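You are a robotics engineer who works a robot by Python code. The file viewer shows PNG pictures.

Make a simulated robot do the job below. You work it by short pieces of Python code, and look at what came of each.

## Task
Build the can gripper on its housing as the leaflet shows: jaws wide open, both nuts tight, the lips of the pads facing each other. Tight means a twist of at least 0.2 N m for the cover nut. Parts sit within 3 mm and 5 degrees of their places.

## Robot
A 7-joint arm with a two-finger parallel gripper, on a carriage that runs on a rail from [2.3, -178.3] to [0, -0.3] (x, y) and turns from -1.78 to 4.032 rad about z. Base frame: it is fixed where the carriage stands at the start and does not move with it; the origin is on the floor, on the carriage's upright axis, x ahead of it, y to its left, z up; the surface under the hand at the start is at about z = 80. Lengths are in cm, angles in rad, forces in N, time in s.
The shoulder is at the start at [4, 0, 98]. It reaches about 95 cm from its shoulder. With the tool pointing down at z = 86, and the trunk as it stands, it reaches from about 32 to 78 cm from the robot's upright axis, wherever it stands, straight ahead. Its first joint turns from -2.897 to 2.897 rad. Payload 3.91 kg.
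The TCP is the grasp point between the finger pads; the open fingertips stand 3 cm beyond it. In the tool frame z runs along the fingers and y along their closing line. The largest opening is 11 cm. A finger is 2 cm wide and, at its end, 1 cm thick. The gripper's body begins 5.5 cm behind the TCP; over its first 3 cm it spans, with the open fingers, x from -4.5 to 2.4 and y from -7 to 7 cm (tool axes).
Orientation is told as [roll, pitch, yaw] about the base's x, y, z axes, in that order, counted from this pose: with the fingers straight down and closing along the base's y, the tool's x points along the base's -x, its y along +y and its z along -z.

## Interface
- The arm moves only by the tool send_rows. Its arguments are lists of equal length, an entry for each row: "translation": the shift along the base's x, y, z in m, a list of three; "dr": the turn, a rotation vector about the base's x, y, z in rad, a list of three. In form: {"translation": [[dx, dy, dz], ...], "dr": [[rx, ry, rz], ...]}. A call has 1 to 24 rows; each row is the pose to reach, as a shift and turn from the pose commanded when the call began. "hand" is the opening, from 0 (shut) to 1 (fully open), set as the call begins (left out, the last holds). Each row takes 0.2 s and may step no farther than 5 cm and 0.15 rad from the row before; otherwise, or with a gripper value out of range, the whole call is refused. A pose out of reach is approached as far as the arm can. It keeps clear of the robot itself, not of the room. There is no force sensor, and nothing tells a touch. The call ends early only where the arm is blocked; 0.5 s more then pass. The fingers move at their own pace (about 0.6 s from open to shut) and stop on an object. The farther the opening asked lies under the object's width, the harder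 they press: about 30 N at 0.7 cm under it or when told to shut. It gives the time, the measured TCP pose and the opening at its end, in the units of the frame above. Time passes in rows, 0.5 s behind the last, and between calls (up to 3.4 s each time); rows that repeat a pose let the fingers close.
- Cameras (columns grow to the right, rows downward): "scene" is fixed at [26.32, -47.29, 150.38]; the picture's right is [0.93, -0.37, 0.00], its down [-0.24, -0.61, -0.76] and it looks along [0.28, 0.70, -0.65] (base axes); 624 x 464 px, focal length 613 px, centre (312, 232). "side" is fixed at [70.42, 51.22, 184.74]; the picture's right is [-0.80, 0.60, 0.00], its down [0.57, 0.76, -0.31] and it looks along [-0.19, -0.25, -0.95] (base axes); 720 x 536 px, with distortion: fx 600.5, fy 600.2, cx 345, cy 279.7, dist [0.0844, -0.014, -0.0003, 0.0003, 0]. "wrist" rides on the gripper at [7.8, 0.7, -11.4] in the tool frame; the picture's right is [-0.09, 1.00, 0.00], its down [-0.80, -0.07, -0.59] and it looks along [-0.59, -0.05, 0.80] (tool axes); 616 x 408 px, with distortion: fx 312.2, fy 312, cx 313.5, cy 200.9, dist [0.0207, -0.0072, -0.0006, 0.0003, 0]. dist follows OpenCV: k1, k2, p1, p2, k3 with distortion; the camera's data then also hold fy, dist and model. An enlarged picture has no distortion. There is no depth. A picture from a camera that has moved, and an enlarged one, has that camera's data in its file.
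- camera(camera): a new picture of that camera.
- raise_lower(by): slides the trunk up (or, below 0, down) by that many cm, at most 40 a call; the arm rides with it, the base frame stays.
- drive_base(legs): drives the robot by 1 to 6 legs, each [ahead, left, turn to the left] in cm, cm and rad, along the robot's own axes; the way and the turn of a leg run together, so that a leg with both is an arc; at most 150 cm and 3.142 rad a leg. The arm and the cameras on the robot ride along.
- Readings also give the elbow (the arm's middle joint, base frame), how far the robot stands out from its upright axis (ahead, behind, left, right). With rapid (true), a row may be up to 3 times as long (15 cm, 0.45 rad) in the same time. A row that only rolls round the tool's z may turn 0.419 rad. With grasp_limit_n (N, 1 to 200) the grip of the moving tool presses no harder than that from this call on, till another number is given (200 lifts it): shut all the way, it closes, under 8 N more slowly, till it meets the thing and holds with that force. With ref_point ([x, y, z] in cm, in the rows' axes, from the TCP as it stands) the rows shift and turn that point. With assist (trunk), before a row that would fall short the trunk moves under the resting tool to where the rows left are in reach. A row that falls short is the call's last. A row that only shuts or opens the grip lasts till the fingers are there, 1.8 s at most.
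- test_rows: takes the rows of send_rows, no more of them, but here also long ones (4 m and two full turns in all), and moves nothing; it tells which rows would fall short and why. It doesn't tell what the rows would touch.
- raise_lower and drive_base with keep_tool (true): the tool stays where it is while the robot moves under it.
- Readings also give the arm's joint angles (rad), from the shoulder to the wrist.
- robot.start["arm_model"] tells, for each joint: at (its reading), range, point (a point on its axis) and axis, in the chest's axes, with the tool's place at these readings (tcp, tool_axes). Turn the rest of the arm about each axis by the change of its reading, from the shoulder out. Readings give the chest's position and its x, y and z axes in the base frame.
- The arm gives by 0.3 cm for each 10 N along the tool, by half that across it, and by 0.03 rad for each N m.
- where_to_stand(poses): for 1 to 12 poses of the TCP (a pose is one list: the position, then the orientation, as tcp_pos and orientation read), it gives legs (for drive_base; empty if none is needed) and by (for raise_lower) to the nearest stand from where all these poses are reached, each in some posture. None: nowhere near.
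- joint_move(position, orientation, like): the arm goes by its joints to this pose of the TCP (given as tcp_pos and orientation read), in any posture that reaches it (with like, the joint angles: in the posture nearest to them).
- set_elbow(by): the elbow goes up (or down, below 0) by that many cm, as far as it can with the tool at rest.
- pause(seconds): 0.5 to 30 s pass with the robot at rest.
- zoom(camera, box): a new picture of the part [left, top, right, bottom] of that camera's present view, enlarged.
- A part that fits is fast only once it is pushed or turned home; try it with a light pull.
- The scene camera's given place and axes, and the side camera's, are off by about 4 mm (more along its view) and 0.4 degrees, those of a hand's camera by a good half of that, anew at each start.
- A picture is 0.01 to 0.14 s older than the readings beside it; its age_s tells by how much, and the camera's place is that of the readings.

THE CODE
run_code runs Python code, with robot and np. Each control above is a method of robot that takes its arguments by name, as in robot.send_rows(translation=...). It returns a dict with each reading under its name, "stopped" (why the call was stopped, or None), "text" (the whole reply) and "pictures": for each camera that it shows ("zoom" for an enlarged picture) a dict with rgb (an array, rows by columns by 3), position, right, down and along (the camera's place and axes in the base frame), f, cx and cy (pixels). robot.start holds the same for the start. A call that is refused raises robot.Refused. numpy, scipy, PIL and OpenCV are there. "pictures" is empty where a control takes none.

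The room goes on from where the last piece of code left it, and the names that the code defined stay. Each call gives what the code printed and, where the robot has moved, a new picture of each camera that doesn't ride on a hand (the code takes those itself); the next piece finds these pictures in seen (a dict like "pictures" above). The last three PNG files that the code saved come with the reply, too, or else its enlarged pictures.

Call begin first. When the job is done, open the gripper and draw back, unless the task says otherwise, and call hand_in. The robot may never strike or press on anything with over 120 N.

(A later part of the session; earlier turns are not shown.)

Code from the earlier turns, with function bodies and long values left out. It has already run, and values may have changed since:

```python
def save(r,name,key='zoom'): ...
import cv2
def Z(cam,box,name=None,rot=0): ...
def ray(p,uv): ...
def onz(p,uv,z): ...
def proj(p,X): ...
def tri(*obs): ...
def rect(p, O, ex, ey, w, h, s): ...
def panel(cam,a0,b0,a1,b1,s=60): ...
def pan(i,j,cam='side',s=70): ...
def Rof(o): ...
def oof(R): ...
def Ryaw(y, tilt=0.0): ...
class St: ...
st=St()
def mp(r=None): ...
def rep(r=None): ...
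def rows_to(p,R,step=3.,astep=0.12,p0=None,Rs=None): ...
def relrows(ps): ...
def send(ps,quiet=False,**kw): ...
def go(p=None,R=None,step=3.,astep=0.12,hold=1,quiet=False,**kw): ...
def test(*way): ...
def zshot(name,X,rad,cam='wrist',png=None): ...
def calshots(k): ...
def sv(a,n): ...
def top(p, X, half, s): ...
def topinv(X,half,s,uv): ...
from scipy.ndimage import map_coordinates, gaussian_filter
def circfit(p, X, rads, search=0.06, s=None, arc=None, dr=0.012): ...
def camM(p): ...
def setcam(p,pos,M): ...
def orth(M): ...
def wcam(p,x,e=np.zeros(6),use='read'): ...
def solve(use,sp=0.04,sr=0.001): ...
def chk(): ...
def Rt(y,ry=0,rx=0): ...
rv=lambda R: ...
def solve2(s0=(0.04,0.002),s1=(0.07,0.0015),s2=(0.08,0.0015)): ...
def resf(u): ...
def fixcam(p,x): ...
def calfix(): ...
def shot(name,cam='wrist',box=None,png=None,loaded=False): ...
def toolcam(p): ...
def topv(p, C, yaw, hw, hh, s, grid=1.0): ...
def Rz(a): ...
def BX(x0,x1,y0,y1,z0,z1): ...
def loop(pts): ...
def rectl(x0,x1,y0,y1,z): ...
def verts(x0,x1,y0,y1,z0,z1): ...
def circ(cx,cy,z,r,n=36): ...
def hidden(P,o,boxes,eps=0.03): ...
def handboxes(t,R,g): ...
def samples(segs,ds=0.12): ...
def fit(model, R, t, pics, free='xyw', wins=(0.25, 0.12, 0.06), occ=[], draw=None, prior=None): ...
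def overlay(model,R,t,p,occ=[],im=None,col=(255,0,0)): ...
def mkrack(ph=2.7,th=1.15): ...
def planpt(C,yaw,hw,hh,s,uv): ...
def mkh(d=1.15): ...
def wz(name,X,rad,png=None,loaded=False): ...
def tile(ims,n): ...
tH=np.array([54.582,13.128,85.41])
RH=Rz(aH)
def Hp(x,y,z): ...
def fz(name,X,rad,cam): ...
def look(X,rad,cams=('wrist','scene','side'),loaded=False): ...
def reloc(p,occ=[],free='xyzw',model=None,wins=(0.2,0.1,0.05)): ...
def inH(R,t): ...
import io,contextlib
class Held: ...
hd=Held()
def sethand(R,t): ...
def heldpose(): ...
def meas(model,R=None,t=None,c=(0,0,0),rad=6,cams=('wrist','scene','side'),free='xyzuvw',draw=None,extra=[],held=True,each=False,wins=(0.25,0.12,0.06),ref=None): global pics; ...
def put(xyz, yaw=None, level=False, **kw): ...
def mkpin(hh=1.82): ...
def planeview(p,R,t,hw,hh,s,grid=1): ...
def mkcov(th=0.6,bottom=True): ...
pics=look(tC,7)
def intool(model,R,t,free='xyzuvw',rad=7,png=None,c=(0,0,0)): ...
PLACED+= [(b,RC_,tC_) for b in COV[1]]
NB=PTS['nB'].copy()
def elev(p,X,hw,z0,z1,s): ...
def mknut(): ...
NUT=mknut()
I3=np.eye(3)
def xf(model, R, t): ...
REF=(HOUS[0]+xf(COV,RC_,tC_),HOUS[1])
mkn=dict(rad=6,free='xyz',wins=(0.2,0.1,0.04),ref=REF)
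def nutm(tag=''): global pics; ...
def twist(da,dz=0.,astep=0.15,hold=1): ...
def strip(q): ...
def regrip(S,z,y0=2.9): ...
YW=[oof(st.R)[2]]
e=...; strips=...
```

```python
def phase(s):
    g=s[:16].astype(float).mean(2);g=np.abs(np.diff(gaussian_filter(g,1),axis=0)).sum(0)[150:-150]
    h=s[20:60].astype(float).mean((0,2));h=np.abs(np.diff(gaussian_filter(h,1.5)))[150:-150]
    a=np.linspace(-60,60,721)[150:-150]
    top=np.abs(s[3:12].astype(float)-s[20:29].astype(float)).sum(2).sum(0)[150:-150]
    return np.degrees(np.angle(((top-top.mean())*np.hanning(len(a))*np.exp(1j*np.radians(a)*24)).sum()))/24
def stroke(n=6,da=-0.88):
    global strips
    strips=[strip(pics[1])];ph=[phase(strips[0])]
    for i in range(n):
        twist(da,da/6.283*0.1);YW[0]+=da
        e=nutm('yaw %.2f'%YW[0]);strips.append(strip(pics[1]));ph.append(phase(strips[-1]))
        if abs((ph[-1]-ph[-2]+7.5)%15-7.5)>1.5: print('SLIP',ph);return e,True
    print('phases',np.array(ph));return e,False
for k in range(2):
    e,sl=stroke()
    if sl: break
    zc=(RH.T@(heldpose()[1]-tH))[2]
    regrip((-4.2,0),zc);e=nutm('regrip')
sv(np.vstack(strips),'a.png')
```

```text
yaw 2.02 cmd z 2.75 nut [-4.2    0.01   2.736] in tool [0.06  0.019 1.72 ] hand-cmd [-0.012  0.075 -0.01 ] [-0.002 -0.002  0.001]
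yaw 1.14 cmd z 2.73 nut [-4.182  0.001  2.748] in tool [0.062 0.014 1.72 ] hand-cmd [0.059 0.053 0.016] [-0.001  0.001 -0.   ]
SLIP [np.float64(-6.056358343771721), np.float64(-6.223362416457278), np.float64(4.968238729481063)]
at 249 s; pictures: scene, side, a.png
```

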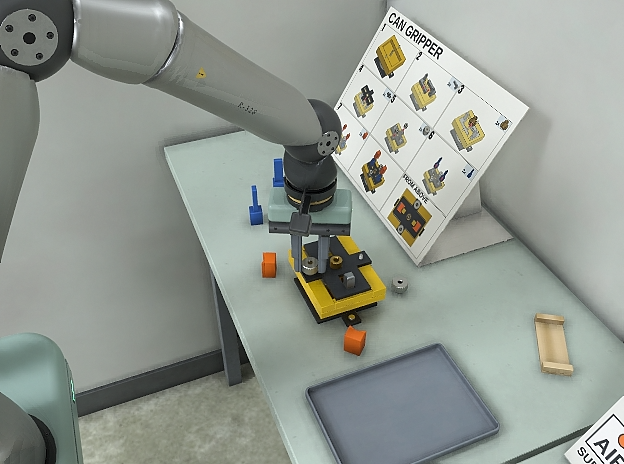

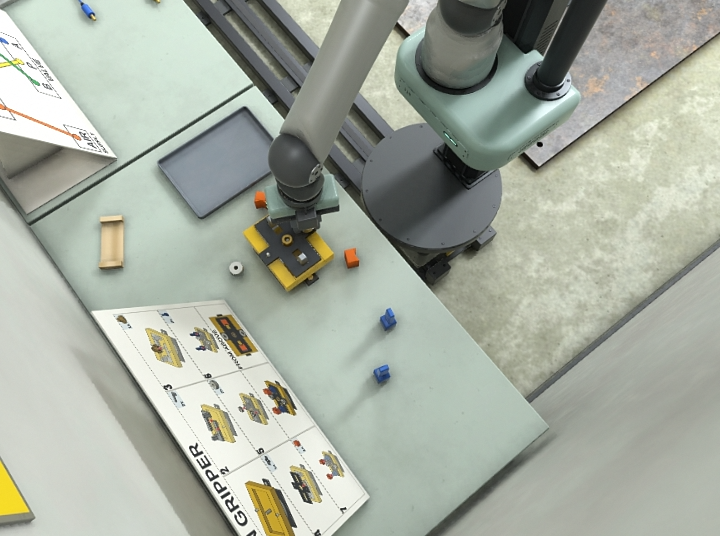

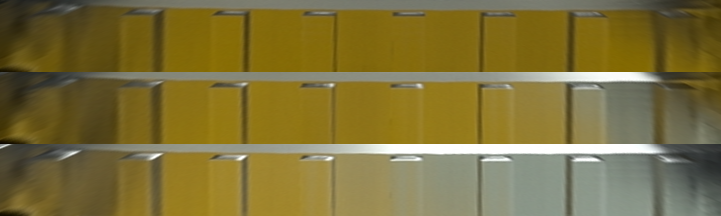

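```python
def prof(s):
    h=np.log(s[25:62].astype(float).mean((0,2))+10);h=gaussian_filter(h,1.5)-gaussian_filter(h,6);return np.minimum(h,0)
def shift(s0,s1):
    a,b=prof(s0)[100:-100],prof(s1);k=np.arange(-45,46)
    c=[np.corrcoef(a,b[100+j:len(b)-100+j])[0,1] for j in k];return round(k[int(np.argmax(c))]/6,1),round(max(c),2)
print(shift(strips[0],strips[1]),shift(strips[1],strips[2]))
def stroke(n=6,da=-0.88):
    global strips
    strips=[strip(pics[1])]
    for i in range(n):
        twist(da,da/6.283*0.1);YW[0]+=da
        with contextlib.redirect_stdout(io.StringIO()) as f: e=nutm()
        strips.append(strip(pics[1]));s=shift(strips[-2],strips[-1]);print('yaw %.2f'%YW[0],f.getvalue().strip(),'slip',float(s[0]),float(s[1]))
        if abs(s[0])>1.5: return e,True
    return e,False
cz=lambda:(RH.T@(heldpose()[1]-tH))[2]
e,sl=stroke(4)
for k in range(2):
    if sl: break
    regrip((-4.2,0),cz());e=nutm('regrip');e,sl=stroke()
sv(np.vstack(strips),'a.png')
```

```text
(np.float64(-0.3), np.float64(0.97)) (np.float64(0.0), np.float64(0.98))
yaw 0.26 cmd z 2.72 nut [-4.206  0.021  2.767] in tool [0.061 0.021 1.72 ] hand-cmd [0.059 0.016 0.049] [-0.     0.001 -0.004] slip -0.2 0.93
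yaw -0.62 cmd z 2.70 nut [-4.18   0.004  2.719] in tool [0.06  0.017 1.72 ] hand-cmd [ 0.053 -0.045  0.015] [-0.    -0.003 -0.001] slip -0.5 0.98
yaw -1.50 cmd z 2.69 nut [-4.164  0.02   2.693] in tool [0.072 0.017 1.72 ] hand-cmd [ 0.021 -0.048  0.003] [-0.002 -0.002  0.002] slip -0.7 0.98
yaw -2.38 cmd z 2.68 nut [-4.166 -0.007  2.715] in tool [0.05  0.014 1.72 ] hand-cmd [-0.012 -0.028  0.039] [-0.002  0.     0.002] slip 0.0 0.98
regrip cmd z 2.68 nut [-4.115 -0.021  2.699] in tool [0.063 0.02  1.72 ] hand-cmd [0.032 0.017 0.023] [-0.002  0.002  0.007]
yaw 2.02 cmd z 2.66 nut [-4.188 -0.007  2.697] in tool [0.023 0.023 1.72 ] hand-cmd [0.028 0.021 0.035] [ 0.001  0.003 -0.002] slip 0.0 0.96
yaw 1.14 cmd z 2.65 nut [-4.187 -0.004  2.695] in tool [0.024 0.015 1.72 ] hand-cmd [0.038 0.01  0.047] [0.001 0.001 0.002] slip 0.0 0.97
yaw 0.26 cmd z 2.63 nut [-4.215  0.023  2.699] in tool [0.023 0.022 1.72 ] hand-cmd [0.009 0.006 0.065] [ 0.001 -0.002 -0.002] slip 0.0 0.93
yaw -0.62 cmd z 2.62 nut [-4.183  0.009  2.653] in tool [0.025 0.022 1.72 ] hand-cmd [ 0.021 -0.025  0.033] [ 0.001 -0.002  0.   ] slip 0.0 0.99
yaw -1.50 cmd z 2.61 nut [-4.164  0.03   2.634] in tool [0.05  0.019 1.72 ] hand-cmd [ 0.016 -0.022  0.028] [ 0.    -0.002  0.002] slip 0.0 0.98
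yaw -2.38 cmd z 2.59 nut [-4.163  0.006  2.649] in tool [0.028 0.01  1.72 ] hand-cmd [ 0.007 -0.003  0.057] [-0.002 -0.002 -0.   ] slip 0.0 0.98
regrip cmd z 2.59 nut [-4.103 -0.027  2.657] in tool [0.129 0.024 1.72 ] hand-cmd [-0.025  0.033  0.065] [-0.003 -0.002  0.001]
yaw 2.02 cmd z 2.58 nut [-4.18  -0.023  2.649] in tool [0.083 0.02  1.72 ] hand-cmd [0.005 0.065 0.071] [-0.003  0.002  0.002] slip 0.0 0.97
yaw 1.14 cmd z 2.56 nut [-4.195 -0.027  2.647] in tool [0.084 0.016 1.72 ] hand-cmd [0.061 0.044 0.083] [-0.001  0.003 -0.   ] slip 0.0 0.99
yaw 0.26 cmd z 2.55 nut [-4.251  0.023  2.684] in tool [0.08  0.025 1.72 ] hand-cmd [0.032 0.016 0.134] [ 0.002  0.    -0.002] slip -0.2 0.93
yaw -0.62 cmd z 2.54 nut [-4.198  0.027  2.606] in tool [0.079 0.024 1.72 ] hand-cmd [ 0.045 -0.038  0.07 ] [-0.001 -0.004 -0.001] slip 0.0 0.98
yaw -1.50 cmd z 2.52 nut [-4.163  0.059  2.585] in tool [0.112 0.023 1.72 ] hand-cmd [ 0.015 -0.053  0.063] [-0.    -0.003 -0.005] slip -0.2 0.99
yaw -2.38 cmd z 2.51 nut [-4.111  0.009  2.589] in tool [0.082 0.018 1.72 ] hand-cmd [ 0.017 -0.03   0.082] [-0.002 -0.    -0.003] slip -0.2 0.96
at 288 s; pictures: scene, side, a.png
```

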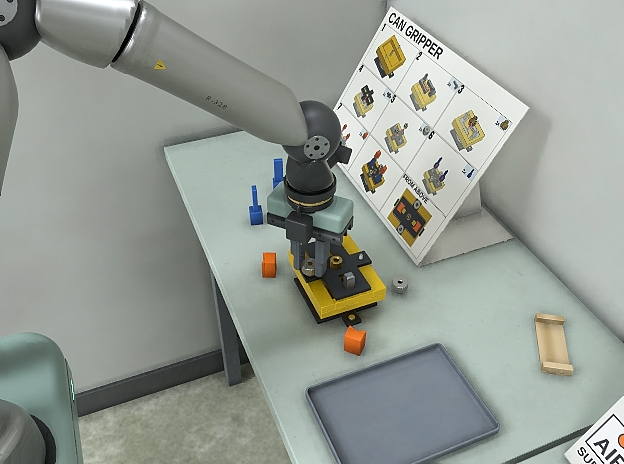

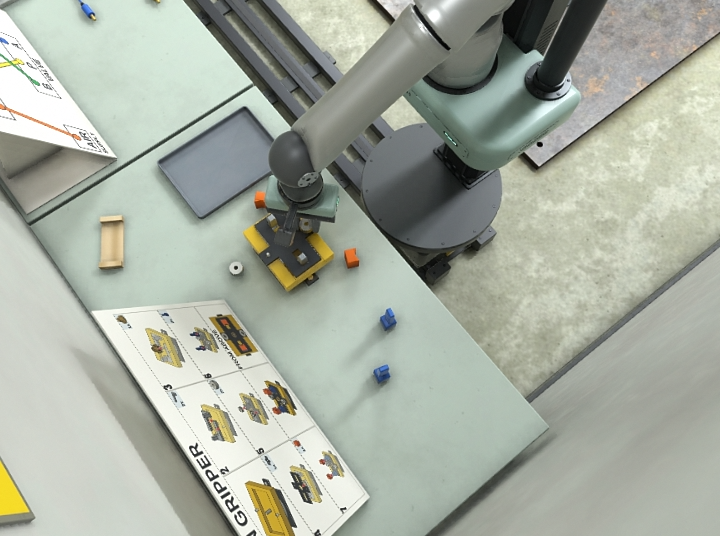

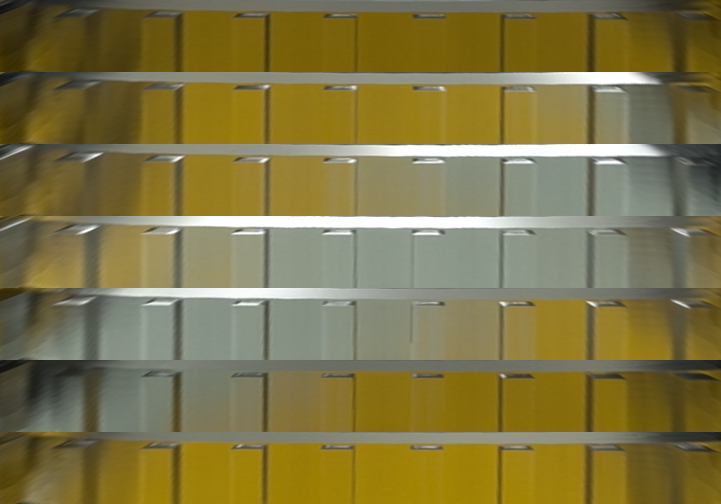

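```python
def nutz(S,z):
    q=fz('nz',Hp(S[0],S[1],z),2,'scene')
    with contextlib.redirect_stdout(io.StringIO()): R1,t1=fit(NUT,I3,Hp(S[0],S[1],z),[q],'z',wins=(0.15,0.08,0.04))
    print('nut top z (scene) %.3f'%(t1[2]-tH[2]));return q,t1
q,t1=nutz((-4.2,0),2.52);a=overlay(NUT,I3,t1,q)
regrip((-4.2,0),t1[2]-tH[2]);e=nutm('regrip');e,sl=stroke()
q,t1=nutz((-4.2,0),2.46)
sv(np.vstack(strips),'a.png');sv(tile([a,q['rgb']],2),'b.png')
```

```text
nut top z (scene) 2.507
regrip cmd z 2.51 nut [-4.082 -0.036  2.575] in tool [0.146 0.03  1.72 ] hand-cmd [-0.016  0.034  0.068] [-0.002 -0.     0.003]
yaw 2.02 cmd z 2.49 nut [-4.179 -0.02   2.576] in tool [0.089 0.017 1.72 ] hand-cmd [0.    0.069 0.084] [-0.001  0.002  0.001] slip 0.0 0.97
yaw 1.14 cmd z 2.48 nut [-4.19  -0.025  2.572] in tool [0.09  0.015 1.72 ] hand-cmd [0.065 0.048 0.094] [ 0.002  0.002 -0.001] slip 0.0 0.98
yaw 0.26 cmd z 2.46 nut [-4.248  0.023  2.61 ] in tool [0.09  0.023 1.72 ] hand-cmd [0.044 0.022 0.146] [ 0.001 -0.    -0.003] slip 0.0 0.92
yaw -0.62 cmd z 2.45 nut [-4.203  0.031  2.539] in tool [0.094 0.025 1.72 ] hand-cmd [ 0.055 -0.043  0.089] [-0.001 -0.002 -0.001] slip 0.0 0.99
yaw -1.50 cmd z 2.44 nut [-4.165  0.064  2.499] in tool [0.125 0.021 1.72 ] hand-cmd [ 0.019 -0.059  0.063] [-0.002 -0.002 -0.001] slip 0.0 0.97
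yaw -2.38 cmd z 2.42 nut [-4.087  0.038  2.534] in tool [0.064 0.016 1.72 ] hand-cmd [0.055 0.004 0.111] [ 0.002 -0.     0.007] slip 1.5 0.67
nut top z (scene) 2.438
at 304 s; pictures: scene, side, a.png, b.png
```

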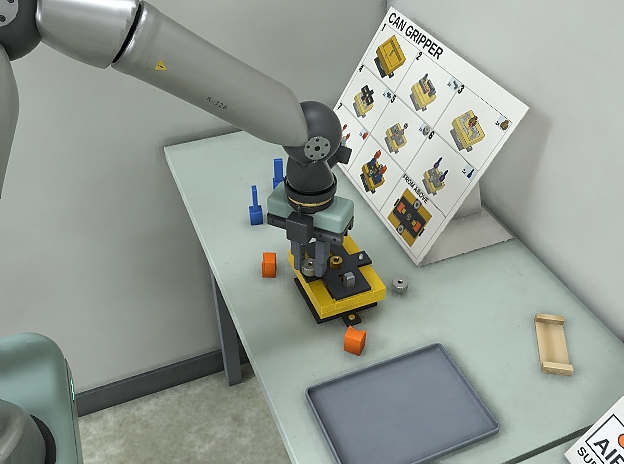

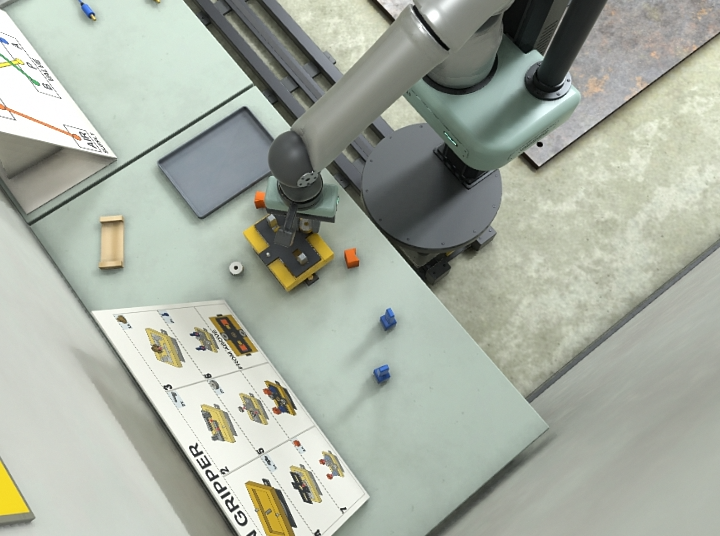

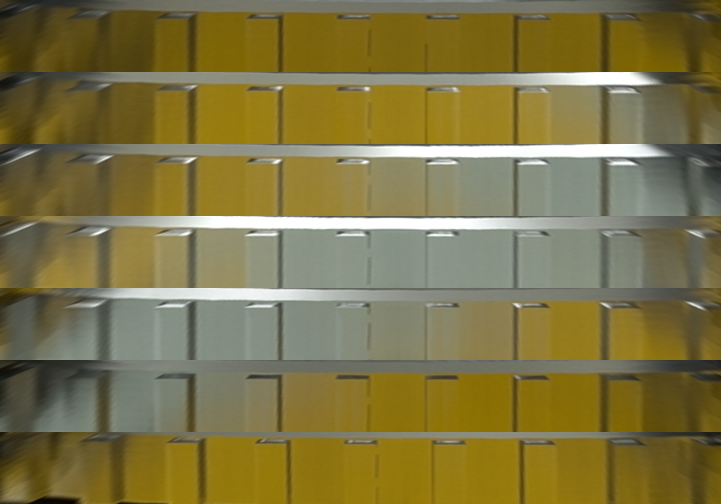

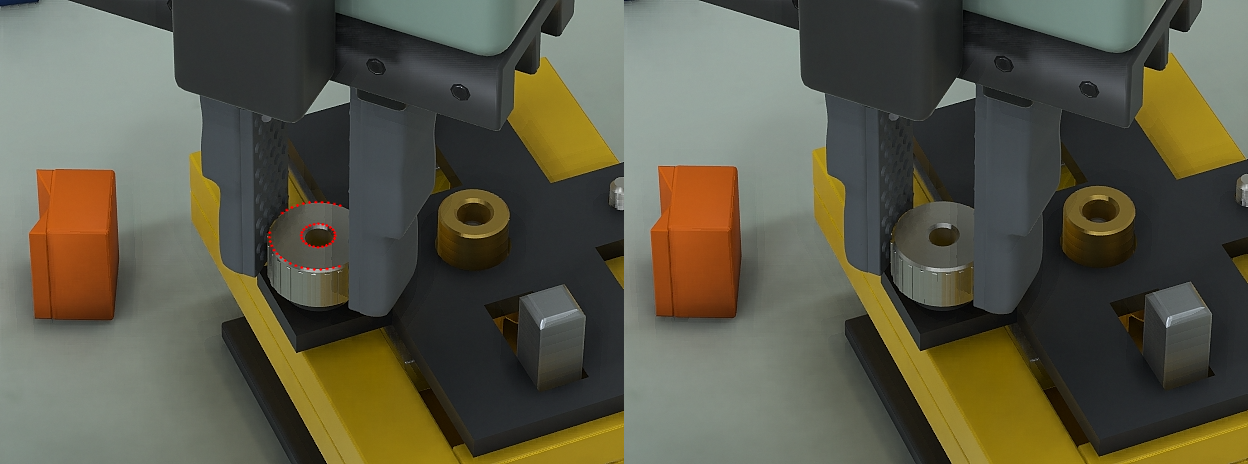

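```python
regrip((-4.2,0),2.42,y0=1.6);e=nutm('regrip')
def small(n,da=-0.08):
    global strips
    strips=[strip(pics[1])]
    for i in range(n):
        twist(da,0,astep=0.04,hold=2);YW[0]+=da
        with contextlib.redirect_stdout(io.StringIO()) as f: e=nutm()
        p=pics[0];strips.append(strip(pics[1]));s=shift(strips[-2],strips[-1])
        print('yaw %.2f'%YW[0],'lag %.4f'%rv(p['Rt']@st.R.T)[2],'read %.4f'%rv(mp()[1]@st.R.T)[2],'slip deg',float(s[0]),float(s[1]),'of %.1f'%np.degrees(-da),'gap',st.last['finger_gap'])
small(8)
sv(np.vstack(strips),'a.png')
```

```text
regrip cmd z 2.42 nut [-4.18  -0.012  2.501] in tool [0.097 0.023 1.72 ] hand-cmd [0.038 0.094 0.08 ] [-0.005 -0.002  0.003]
yaw 1.52 lag 0.0070 read 0.0070 slip deg -4.3 0.81 of 4.6 gap 2.38
yaw 1.44 lag 0.0020 read 0.0020 slip deg -4.5 0.71 of 4.6 gap 2.37
yaw 1.36 lag 0.0012 read 0.0020 slip deg -4.5 0.96 of 4.6 gap 2.37
yaw 1.28 lag 0.0094 read 0.0090 slip deg -3.8 0.96 of 4.6 gap 2.32
yaw 1.20 lag 0.0080 read 0.0100 slip deg -1.2 0.97 of 4.6 gap 2.32
yaw 1.12 lag 0.0076 read 0.0090 slip deg -0.3 0.97 of 4.6 gap 2.32
yaw 1.04 lag 0.0089 read 0.0090 slip deg -0.5 0.97 of 4.6 gap 2.32
yaw 0.96 lag 0.0095 read 0.0080 slip deg -0.2 0.98 of 4.6 gap 2.32
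at 317 s; pictures: scene, side, a.png
```

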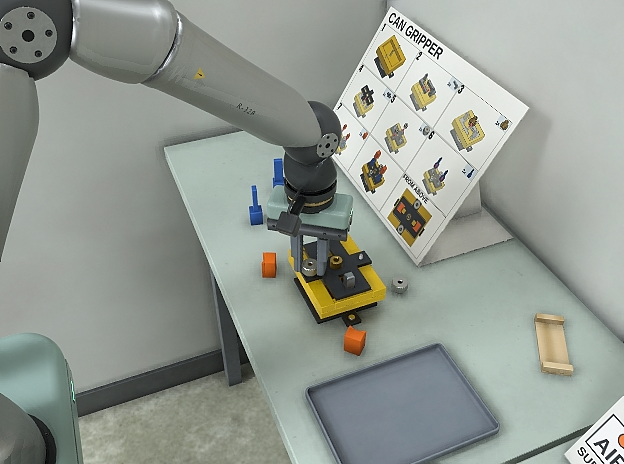

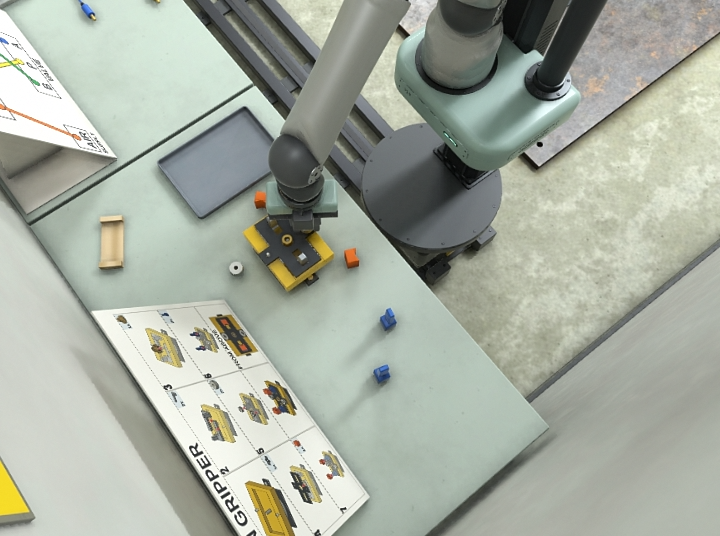

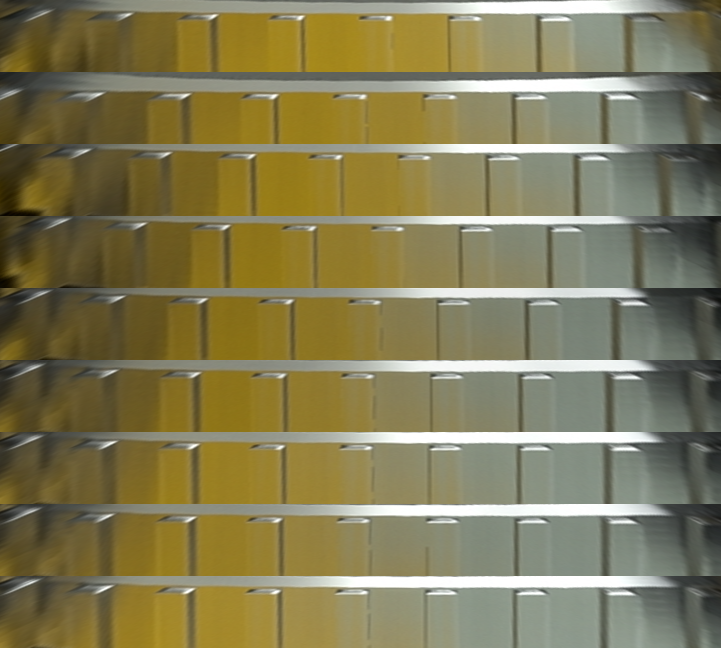

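```python
small(8)
sv(np.vstack(strips),'a.png');q,t1=nutz((-4.2,0),2.43)
```

```text
yaw 0.88 lag 0.0090 read 0.0080 slip deg -0.5 0.99 of 4.6 gap 2.35
yaw 0.80 lag 0.0095 read 0.0080 slip deg -0.3 0.99 of 4.6 gap 2.35
yaw 0.72 lag 0.0116 read 0.0110 slip deg -0.3 0.99 of 4.6 gap 2.35
yaw 0.64 lag 0.0079 read 0.0080 slip deg -0.3 0.98 of 4.6 gap 2.35
yaw 0.56 lag 0.0115 read 0.0120 slip deg -0.2 0.99 of 4.6 gap 2.35
yaw 0.48 lag 0.0091 read 0.0060 slip deg -0.3 1.0 of 4.6 gap 2.35
yaw 0.40 lag 0.0129 read 0.0080 slip deg -0.7 0.99 of 4.6 gap 2.35
yaw 0.32 lag 0.0115 read 0.0110 slip deg -1.7 0.87 of 4.6 gap 2.37
nut top z (scene) 2.455
at 325 s; pictures: scene, side, a.png
```

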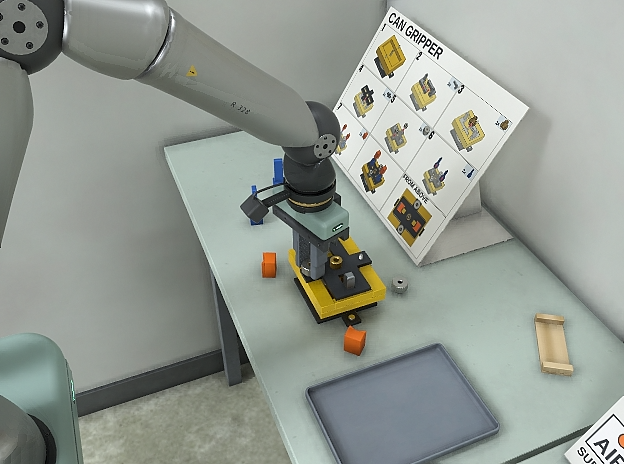

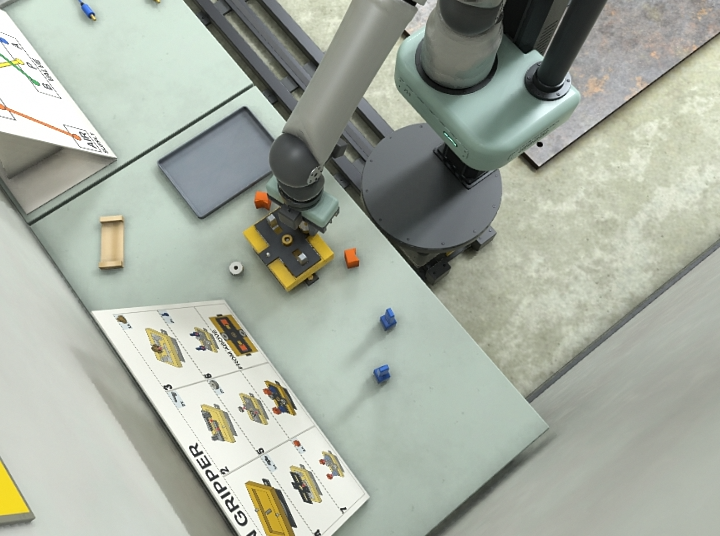

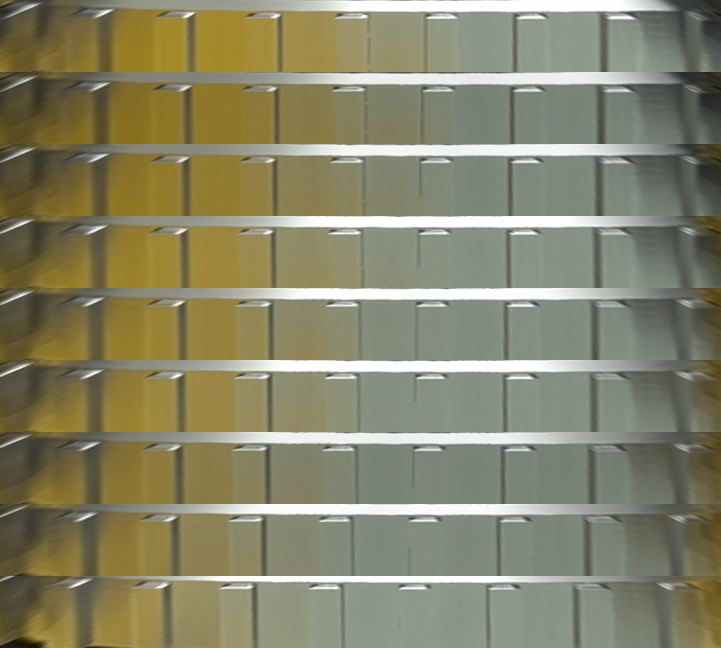

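```python
small(4)
sv(np.vstack(strips),'a.png')
go(hand=0.305,hold=3,quiet=True);e=nutm('open')
for i in range(3):
    twist(-0.08,0,astep=0.04,hold=2);YW[0]-=0.08;e=nutm('free')
```

```text
yaw 0.24 lag 0.0102 read 0.0090 slip deg -3.8 0.89 of 4.6 gap 2.39
yaw 0.16 lag 0.0065 read 0.0050 slip deg -4.2 0.93 of 4.6 gap 2.39
yaw 0.08 lag 0.0009 read 0.0030 slip deg -4.5 0.93 of 4.6 gap 2.39
yaw -0.00 lag 0.0049 read 0.0040 slip deg -4.2 0.91 of 4.6 gap 2.36
open cmd z 2.42 nut [-4.322  0.089  2.653] in tool [0.009 0.021 1.72 ] hand-cmd [-0.107  0.067  0.233] [-0.     0.004  0.003]
free cmd z 2.42 nut [-4.211  0.036  2.496] in tool [0.008 0.029 1.72 ] hand-cmd [-0.001  0.007  0.076] [-0.     0.003  0.   ]
free cmd z 2.42 nut [-4.206  0.042  2.487] in tool [0.011 0.044 1.72 ] hand-cmd [ 0.003 -0.002  0.067] [-0.     0.003  0.006]
free cmd z 2.42 nut [-4.195  0.04   2.471] in tool [0.006 0.042 1.72 ] hand-cmd [ 0.005 -0.002  0.051] [-0.     0.003  0.004]
at 332 s; pictures: scene, side, a.png
```

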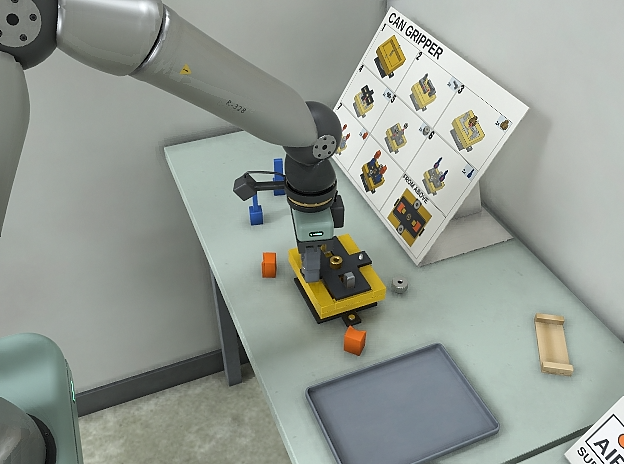

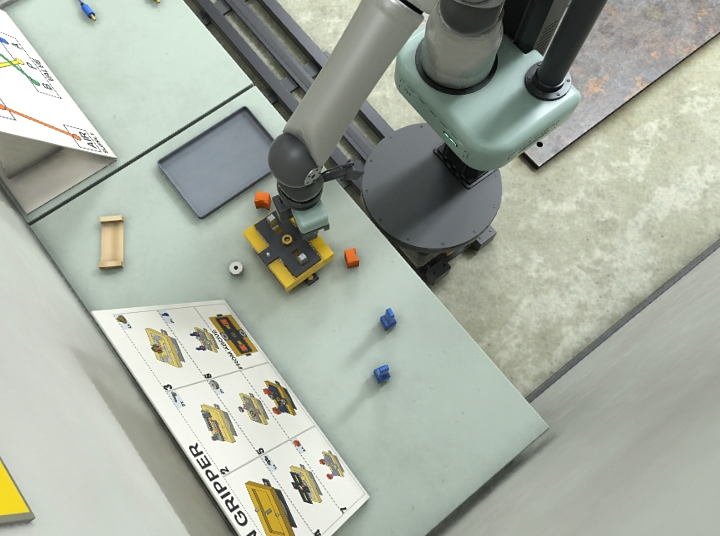

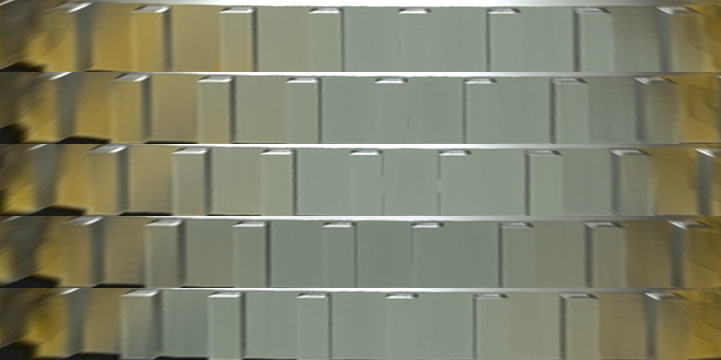

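```python
twist(1.36-YW[0],astep=0.3);YW[0]=1.36;L=[]
for i in range(13):
    twist(-0.08,0,astep=0.04,hold=2);YW[0]-=0.08
    with contextlib.redirect_stdout(io.StringIO()) as f: e=nutm()
    L.append((YW[0],rv(pics[0]['Rt']@st.R.T)[2],rv(mp()[1]@st.R.T)[2]))
L=np.array(L);print((L*[1,100,100]).T,L.mean(0)*100)
sv(tile([x['rgb'] for x in pics],2),'a.png')
```

```text
[[1.28  1.2   1.12  1.04  0.96  0.88  0.8   0.72  0.64  0.56  0.48  0.4   0.32 ]
 [0.617 0.482 0.384 0.514 0.565 0.413 0.46  0.363 0.279 0.318 0.604 0.216 0.466]
 [0.3   0.3   0.    0.3   0.3   0.    0.6   0.3   0.2   0.1   0.6   0.1   0.1  ]] [80.     0.437  0.246]
at 345 s; pictures: scene, side, a.png
```

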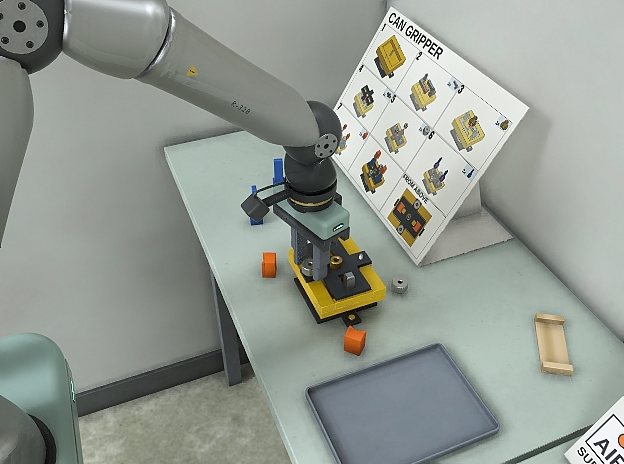

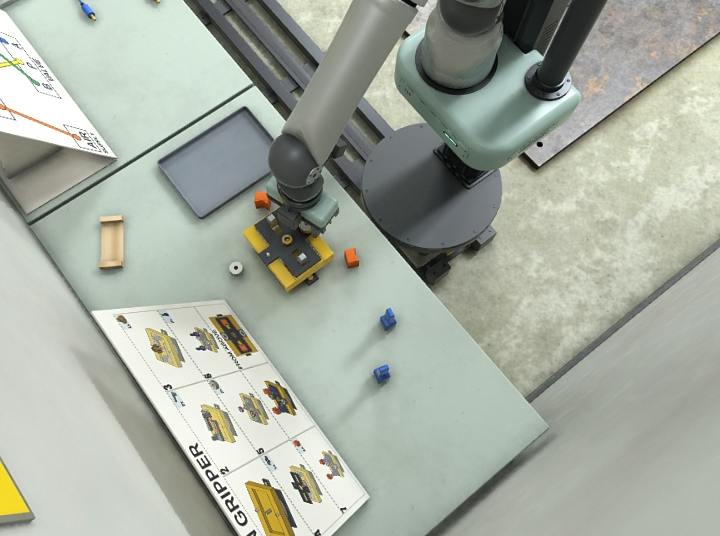

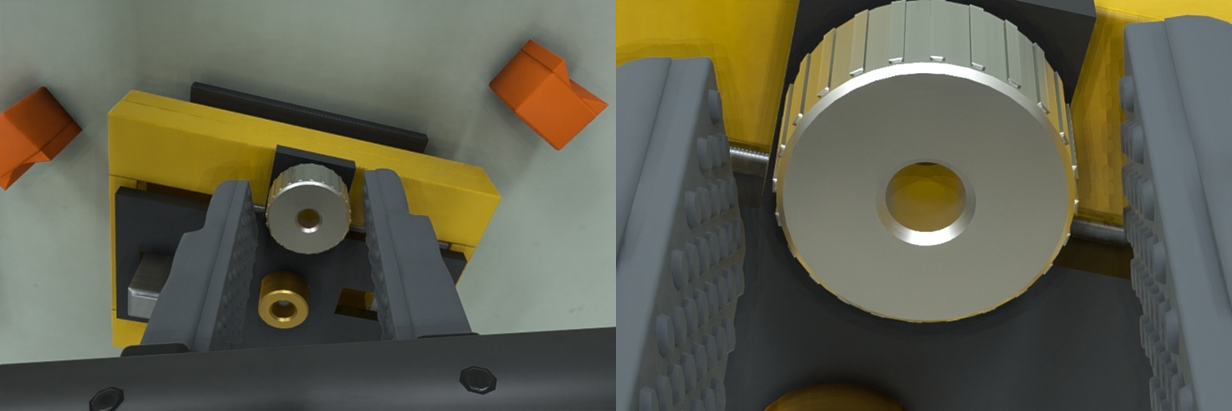

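```python
twist(1.3-YW[0],astep=0.3);YW[0]=1.3
go(st.p+[0,0,0.35],hold=1,quiet=True);go(hand=0,hold=5)
def handz():
    R,t=heldpose()
    with contextlib.redirect_stdout(io.StringIO()):
        p=reloc(wz('g',Hp(-4.2,0,1.5),6.5,loaded=True),[(b,I3,Hp(-4.2,0,2.43)) for b in NUT[1]]+PLACED,model=REF)
    return p['t'][2],p
z0,p=handz();c0=st.p[2];print(z0,c0)
for i in range(7):
    go(st.p-[0,0,0.15],step=0.075,hold=2,quiet=True);z,p=handz()
    print('cmd down %.2f  hand down %.3f  read %.2f  force %.1f N'%(c0-st.p[2],z0-z,z0-mp()[0][2],((c0-st.p[2])-(z0-z))/0.03),st.last['finger_gap'])
    if z0-z>0.3: break
go([st.p[0],st.p[1],z],step=0.15,hold=2)
sv(p['rgb'],'a.png')
```

```text
t348.8 pos [50.45 13.   90.  ] ori [-0.001  0.001  1.3  ] gap 2.38 | err [ 0.068 -0.077  0.1  ] [-0.001 -0.001  0.   ] | None
90.01149333082196 89.89999999999999
cmd down 0.15  hand down 0.001  read 0.01  force 5.0 N 2.38
cmd down 0.30  hand down 0.001  read 0.01  force 10.0 N 2.38
cmd down 0.45  hand down 0.000  read 0.01  force 15.0 N 2.38
cmd down 0.60  hand down -0.001  read 0.02  force 20.0 N 2.38
cmd down 0.75  hand down 0.061  read 0.03  force 23.0 N 2.38
cmd down 0.90  hand down 0.179  read 0.18  force 24.0 N 2.38
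cmd down 1.05  hand down 0.366  read 0.24  force 22.8 N 2.38
t357.3 pos [50.41 13.15 89.77] ori [-0.003  0.001  1.305] gap 2.38 | err [0.028 0.073 0.124] [-0.002 -0.003  0.005] | None
at 357 s; pictures: scene, side, a.png
```

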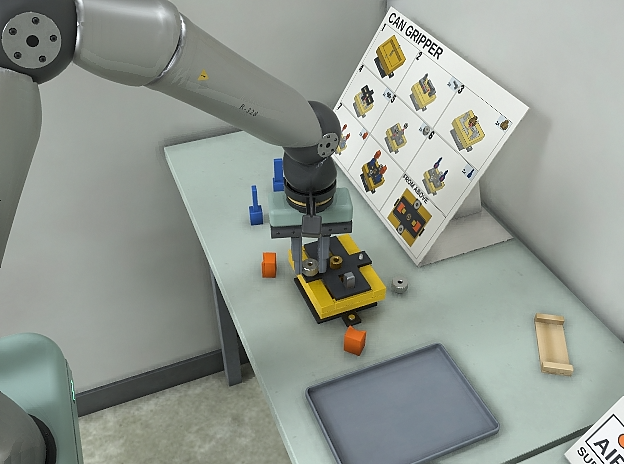

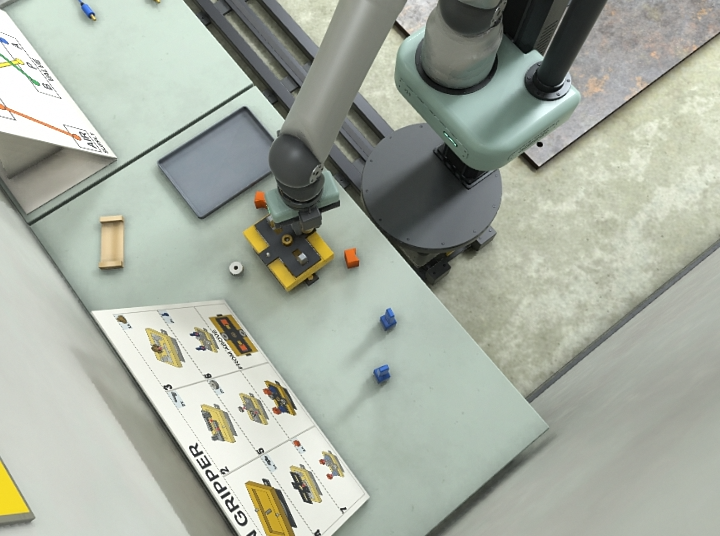

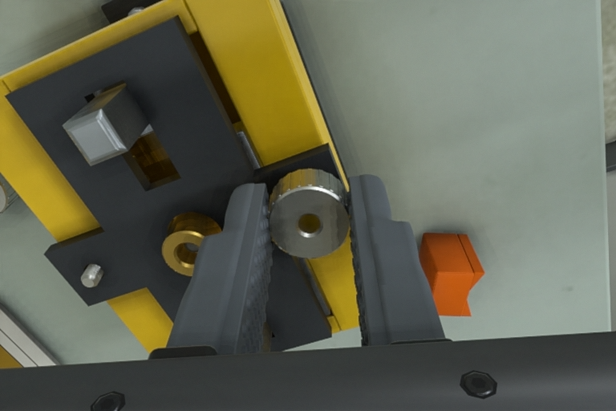

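```python
go(hand=0.32,hold=3)
go(st.p+[0,0,5],step=1.5,hold=0)
PLACED+=[(b,I3,Hp(-4.2,0,2.43)) for b in NUT[1]]
go([NB[0],NB[1],94.5],Ryaw(0),hand=0.36,hold=0)
go([NB[0],NB[1],87],step=1.5,hold=2)
p=wz('g',NB,2.2);R1,t1=fit(NUT,I3,NB,[p],'xy',wins=(0.15,0.08,0.04))
go([t1[0],t1[1],83.5],step=1,hold=2)
p=wz('g',NB,2.2);R1,t1=fit(NUT,I3,NB,[p],'xy',wins=(0.15,0.08,0.04));print('in tool',p['Rt'].T@(t1-p['t']))
sv(overlay(NUT,R1,t1,p),'a.png')
```

```text
t359.1 pos [50.59 13.14 89.76] ori [-0.003  0.001  1.305] gap 3.48 | err [0.208 0.063 0.114] [-0.002 -0.003  0.005] | None
t360.4 pos [50.49 13.06 94.91] ori [-0.003  0.001  1.305] gap 3.48 | err [ 0.108 -0.017  0.264] [-0.002 -0.003  0.005] | None
t363.0 pos [64.32 10.12 94.57] ori [-0.001 -0.002 -0.001] gap 3.99 | err [-0.006  0.101  0.07 ] [-0.001 -0.002 -0.001] | None
t364.5 pos [64.33  9.99 86.95] ori [ 0.002 -0.002  0.003] gap 3.99 | err [ 0.004 -0.029 -0.05 ] [ 0.002 -0.002  0.003] | None
fit t [64.371  9.989 81.785] rpy [0. 0. 0.] n 70 med 0.008 sd [0.015 0.019]
t365.8 pos [64.44  9.84 83.61] ori [0.002 0.    0.002] gap 3.99 | err [ 0.069 -0.149  0.11 ] [0.002 0.    0.002] | None
fit t [64.387 10.021 81.785] rpy [0. 0. 0.] n 72 med 0.007 sd [0.016 0.016]
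in tool [-0.024  0.054  1.746]
at 366 s; pictures: scene, side, a.png
```

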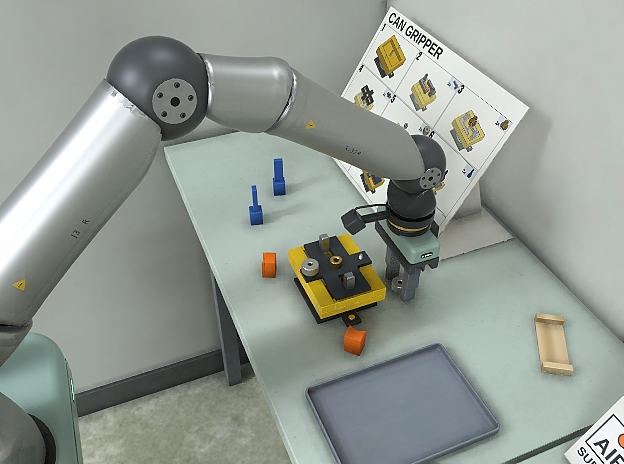

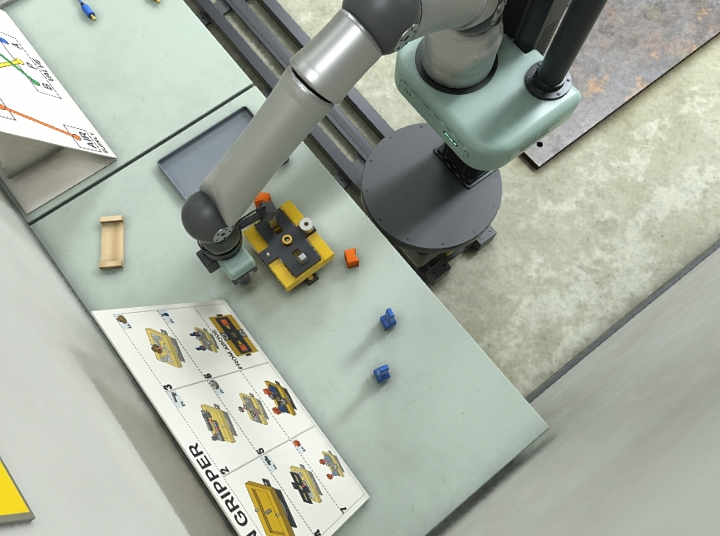

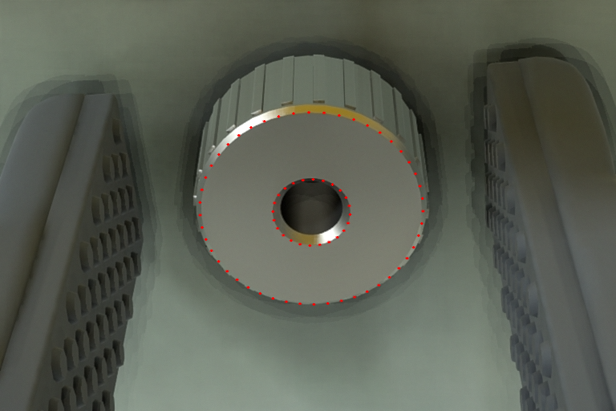

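```python
go(hand=0,hold=5)
p=wz('g',NB,2.2);R1,t1=fit(NUT,I3,NB,[p],'xy',wins=(0.15,0.08,0.04));hd.R,hd.t=st.R.T,p['Rt'].T@(t1-p['t']);print(hd.t)
go(st.p+[0,0,1.5],step=0.5,hold=0)
go([63.5,10,94.5],step=2,hold=0)
go(Hp(4.2,0,9),Ryaw(1.5),step=2.5,hold=0);go(R=Ryaw(2.9),hold=0);YW[0]=2.9
put([4.2,0,3.5],step=1.2,hold=2)
e=nutm();R1,t1=meas(NUT,held=False,**mkn)
sv(tile([x['rgb'] for x in pics[:2]],2),'a.png')
```

```text
t367.8 pos [64.44  9.84 83.6 ] ori [ 0.002 -0.002  0.002] gap 2.37 | err [ 0.069 -0.149  0.1  ] [ 0.002 -0.002  0.002] | None
fit t [64.398  9.979 81.785] rpy [0. 0. 0.] n 62 med 0.006 sd [0.015 0.017]
[-0.034  0.014  1.745]
t368.8 pos [64.36  9.95 85.25] ori [ 0.002 -0.002  0.002] gap 2.37 | err [-0.011 -0.039  0.25 ] [ 0.002 -0.002  0.002] | None
t370.2 pos [63.43  9.87 94.66] ori [0.    0.    0.002] gap 2.37 | err [-0.07 -0.13  0.16] [0.    0.    0.002] | None
t373.2 pos [58.87 13.24 94.54] ori [-0.003  0.     1.497] gap 2.37 | err [0.088 0.061 0.13 ] [-0.    -0.003 -0.003] | None
t376.1 pos [58.85 13.03 94.42] ori [-0.001  0.003  2.907] gap 2.37 | err [ 0.068 -0.149  0.01 ] [ 0.    -0.003  0.007] | None
t377.3 pos [58.85 13.13 90.66] ori [0.001 0.003 2.905] gap 2.37 | err [ 0.032 -0.055  0.005] [-0.002 -0.003  0.005] | None
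 cmd z 3.50 nut [4.196 0.067 3.528] in tool [-0.026  0.016  1.745] hand-cmd [-0.015  0.073  0.028] [-0.002 -0.001  0.004]
hand-cmd [-0.017  0.072  0.026] [-0.002 -0.001  0.004]
fit t [58.775 13.251 88.928] rpy [  0.      0.    166.158] n 74 med 0.004 sd [0.016 0.017 0.029]
in housing [4.195 0.072 3.518] [  0.      0.    165.458]
at 377 s; pictures: scene, side, a.png
```

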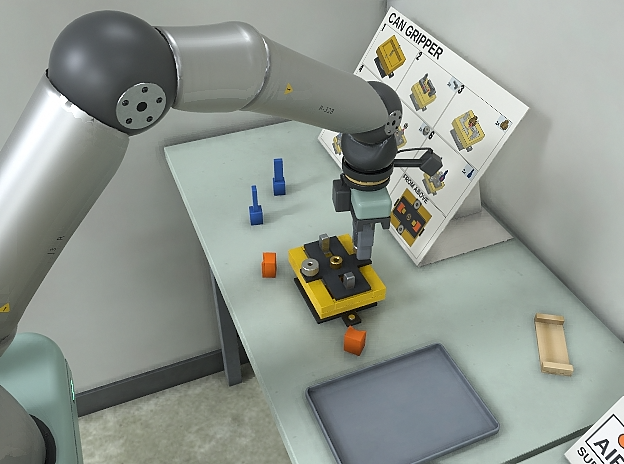

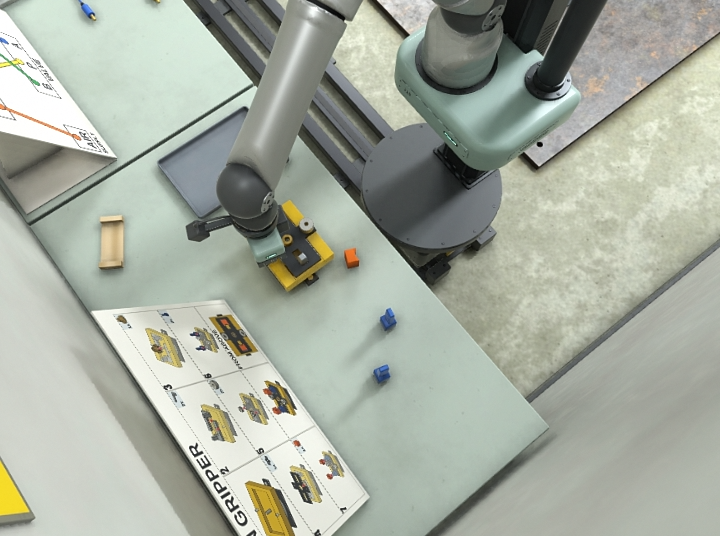

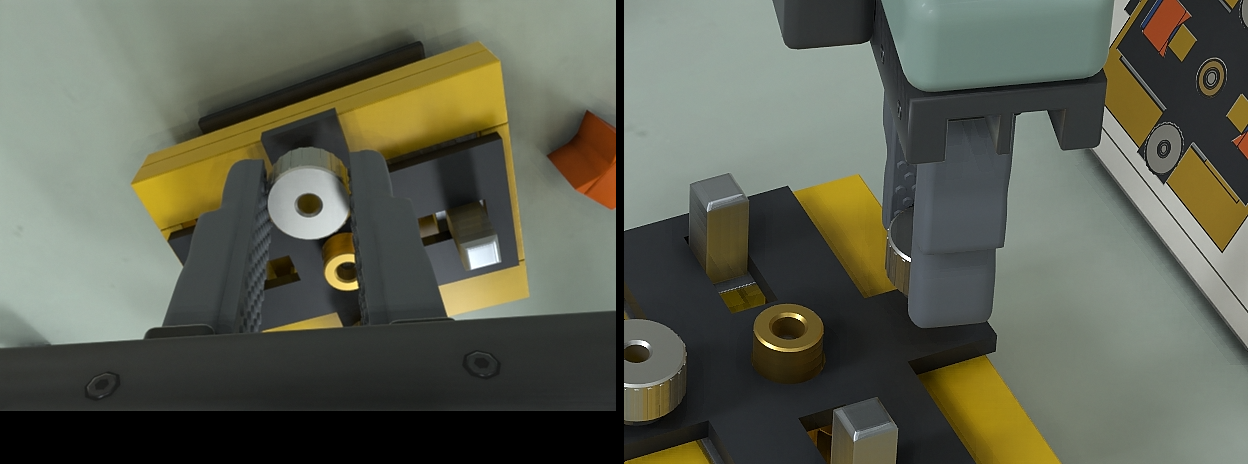

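```python
for z in(3.25,2.95,2.7):
    put([4.2,-0.06,z],step=0.15,hold=2,quiet=True);e=nutm()
if abs(e[2]-2.85)<0.08:
    twist(-0.88,-0.01);YW[0]-=0.88;put([4.2,-0.02,cz()],hold=0,quiet=True);e=nutm()
    e,sl=stroke(5)
    put([4.2,-0.0,2.95],hold=2,quiet=True);e=nutm('pull')
    put([4.2,-0.0,2.76],hold=1,quiet=True);e=nutm('rest')
    q,t1=nutz((4.2,0),2.76)
    sv(tile([pics[0]['rgb'],q['rgb']],2),'a.png')
```

```text
cmd z 3.25 nut [ 4.177 -0.043  3.352] in tool [-0.025  0.015  1.745] hand-cmd [-0.034  0.019  0.102] [ 0.    -0.002  0.004]
 cmd z 2.95 nut [ 4.181 -0.04   3.073] in tool [-0.025  0.015  1.745] hand-cmd [-0.033  0.024  0.123] [-0.    -0.003  0.004]
 cmd z 2.70 nut [ 4.216 -0.002  2.837] in tool [-0.006  0.017  1.745] hand-cmd [-0.015  0.068  0.137] [-0.    -0.002  0.004]
 cmd z 2.69 nut [4.18  0.036 2.818] in tool [-0.021  0.016  1.745] hand-cmd [-0.023  0.068  0.128] [-0.     0.001  0.002]
yaw 1.14 cmd z 2.68 nut [4.22  0.08  2.725] in tool [-0.022  0.014  1.745] hand-cmd [0.024 0.114 0.049] [-0.001  0.    -0.001] slip 0.0 0.97
yaw 0.26 cmd z 2.66 nut [4.179 0.034 2.858] in tool [-0.023  0.016  1.745] hand-cmd [-0.01   0.053  0.196] [0.001 0.001 0.003] slip 0.0 0.99
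yaw -0.62 cmd z 2.65 nut [ 4.242 -0.003  2.745] in tool [-0.021  0.017  1.745] hand-cmd [0.049 0.006 0.097] [ 0.001 -0.001  0.011] slip 0.0 0.95
yaw -1.50 cmd z 2.63 nut [ 4.195 -0.022  2.639] in tool [0.    0.013 1.745] hand-cmd [-0.001 -0.04   0.005] [0.002 0.    0.005] slip 0.0 0.96
yaw -2.38 cmd z 2.62 nut [ 4.216 -0.009  2.771] in tool [-0.016  0.014  1.745] hand-cmd [-0.001 -0.004  0.151] [ 0.002 -0.003  0.007] slip 0.0 0.94
pull cmd z 2.95 nut [ 4.21  -0.016  2.757] in tool [-0.016  0.012  1.745] hand-cmd [-0.003 -0.032 -0.193] [ 0.001 -0.001  0.006]
rest cmd z 2.76 nut [ 4.212 -0.012  2.755] in tool [-0.016  0.012  1.745] hand-cmd [-0.002 -0.028 -0.005] [ 0.001 -0.001  0.007]
nut top z (scene) 2.734
at 391 s; pictures: scene, side, a.png
```

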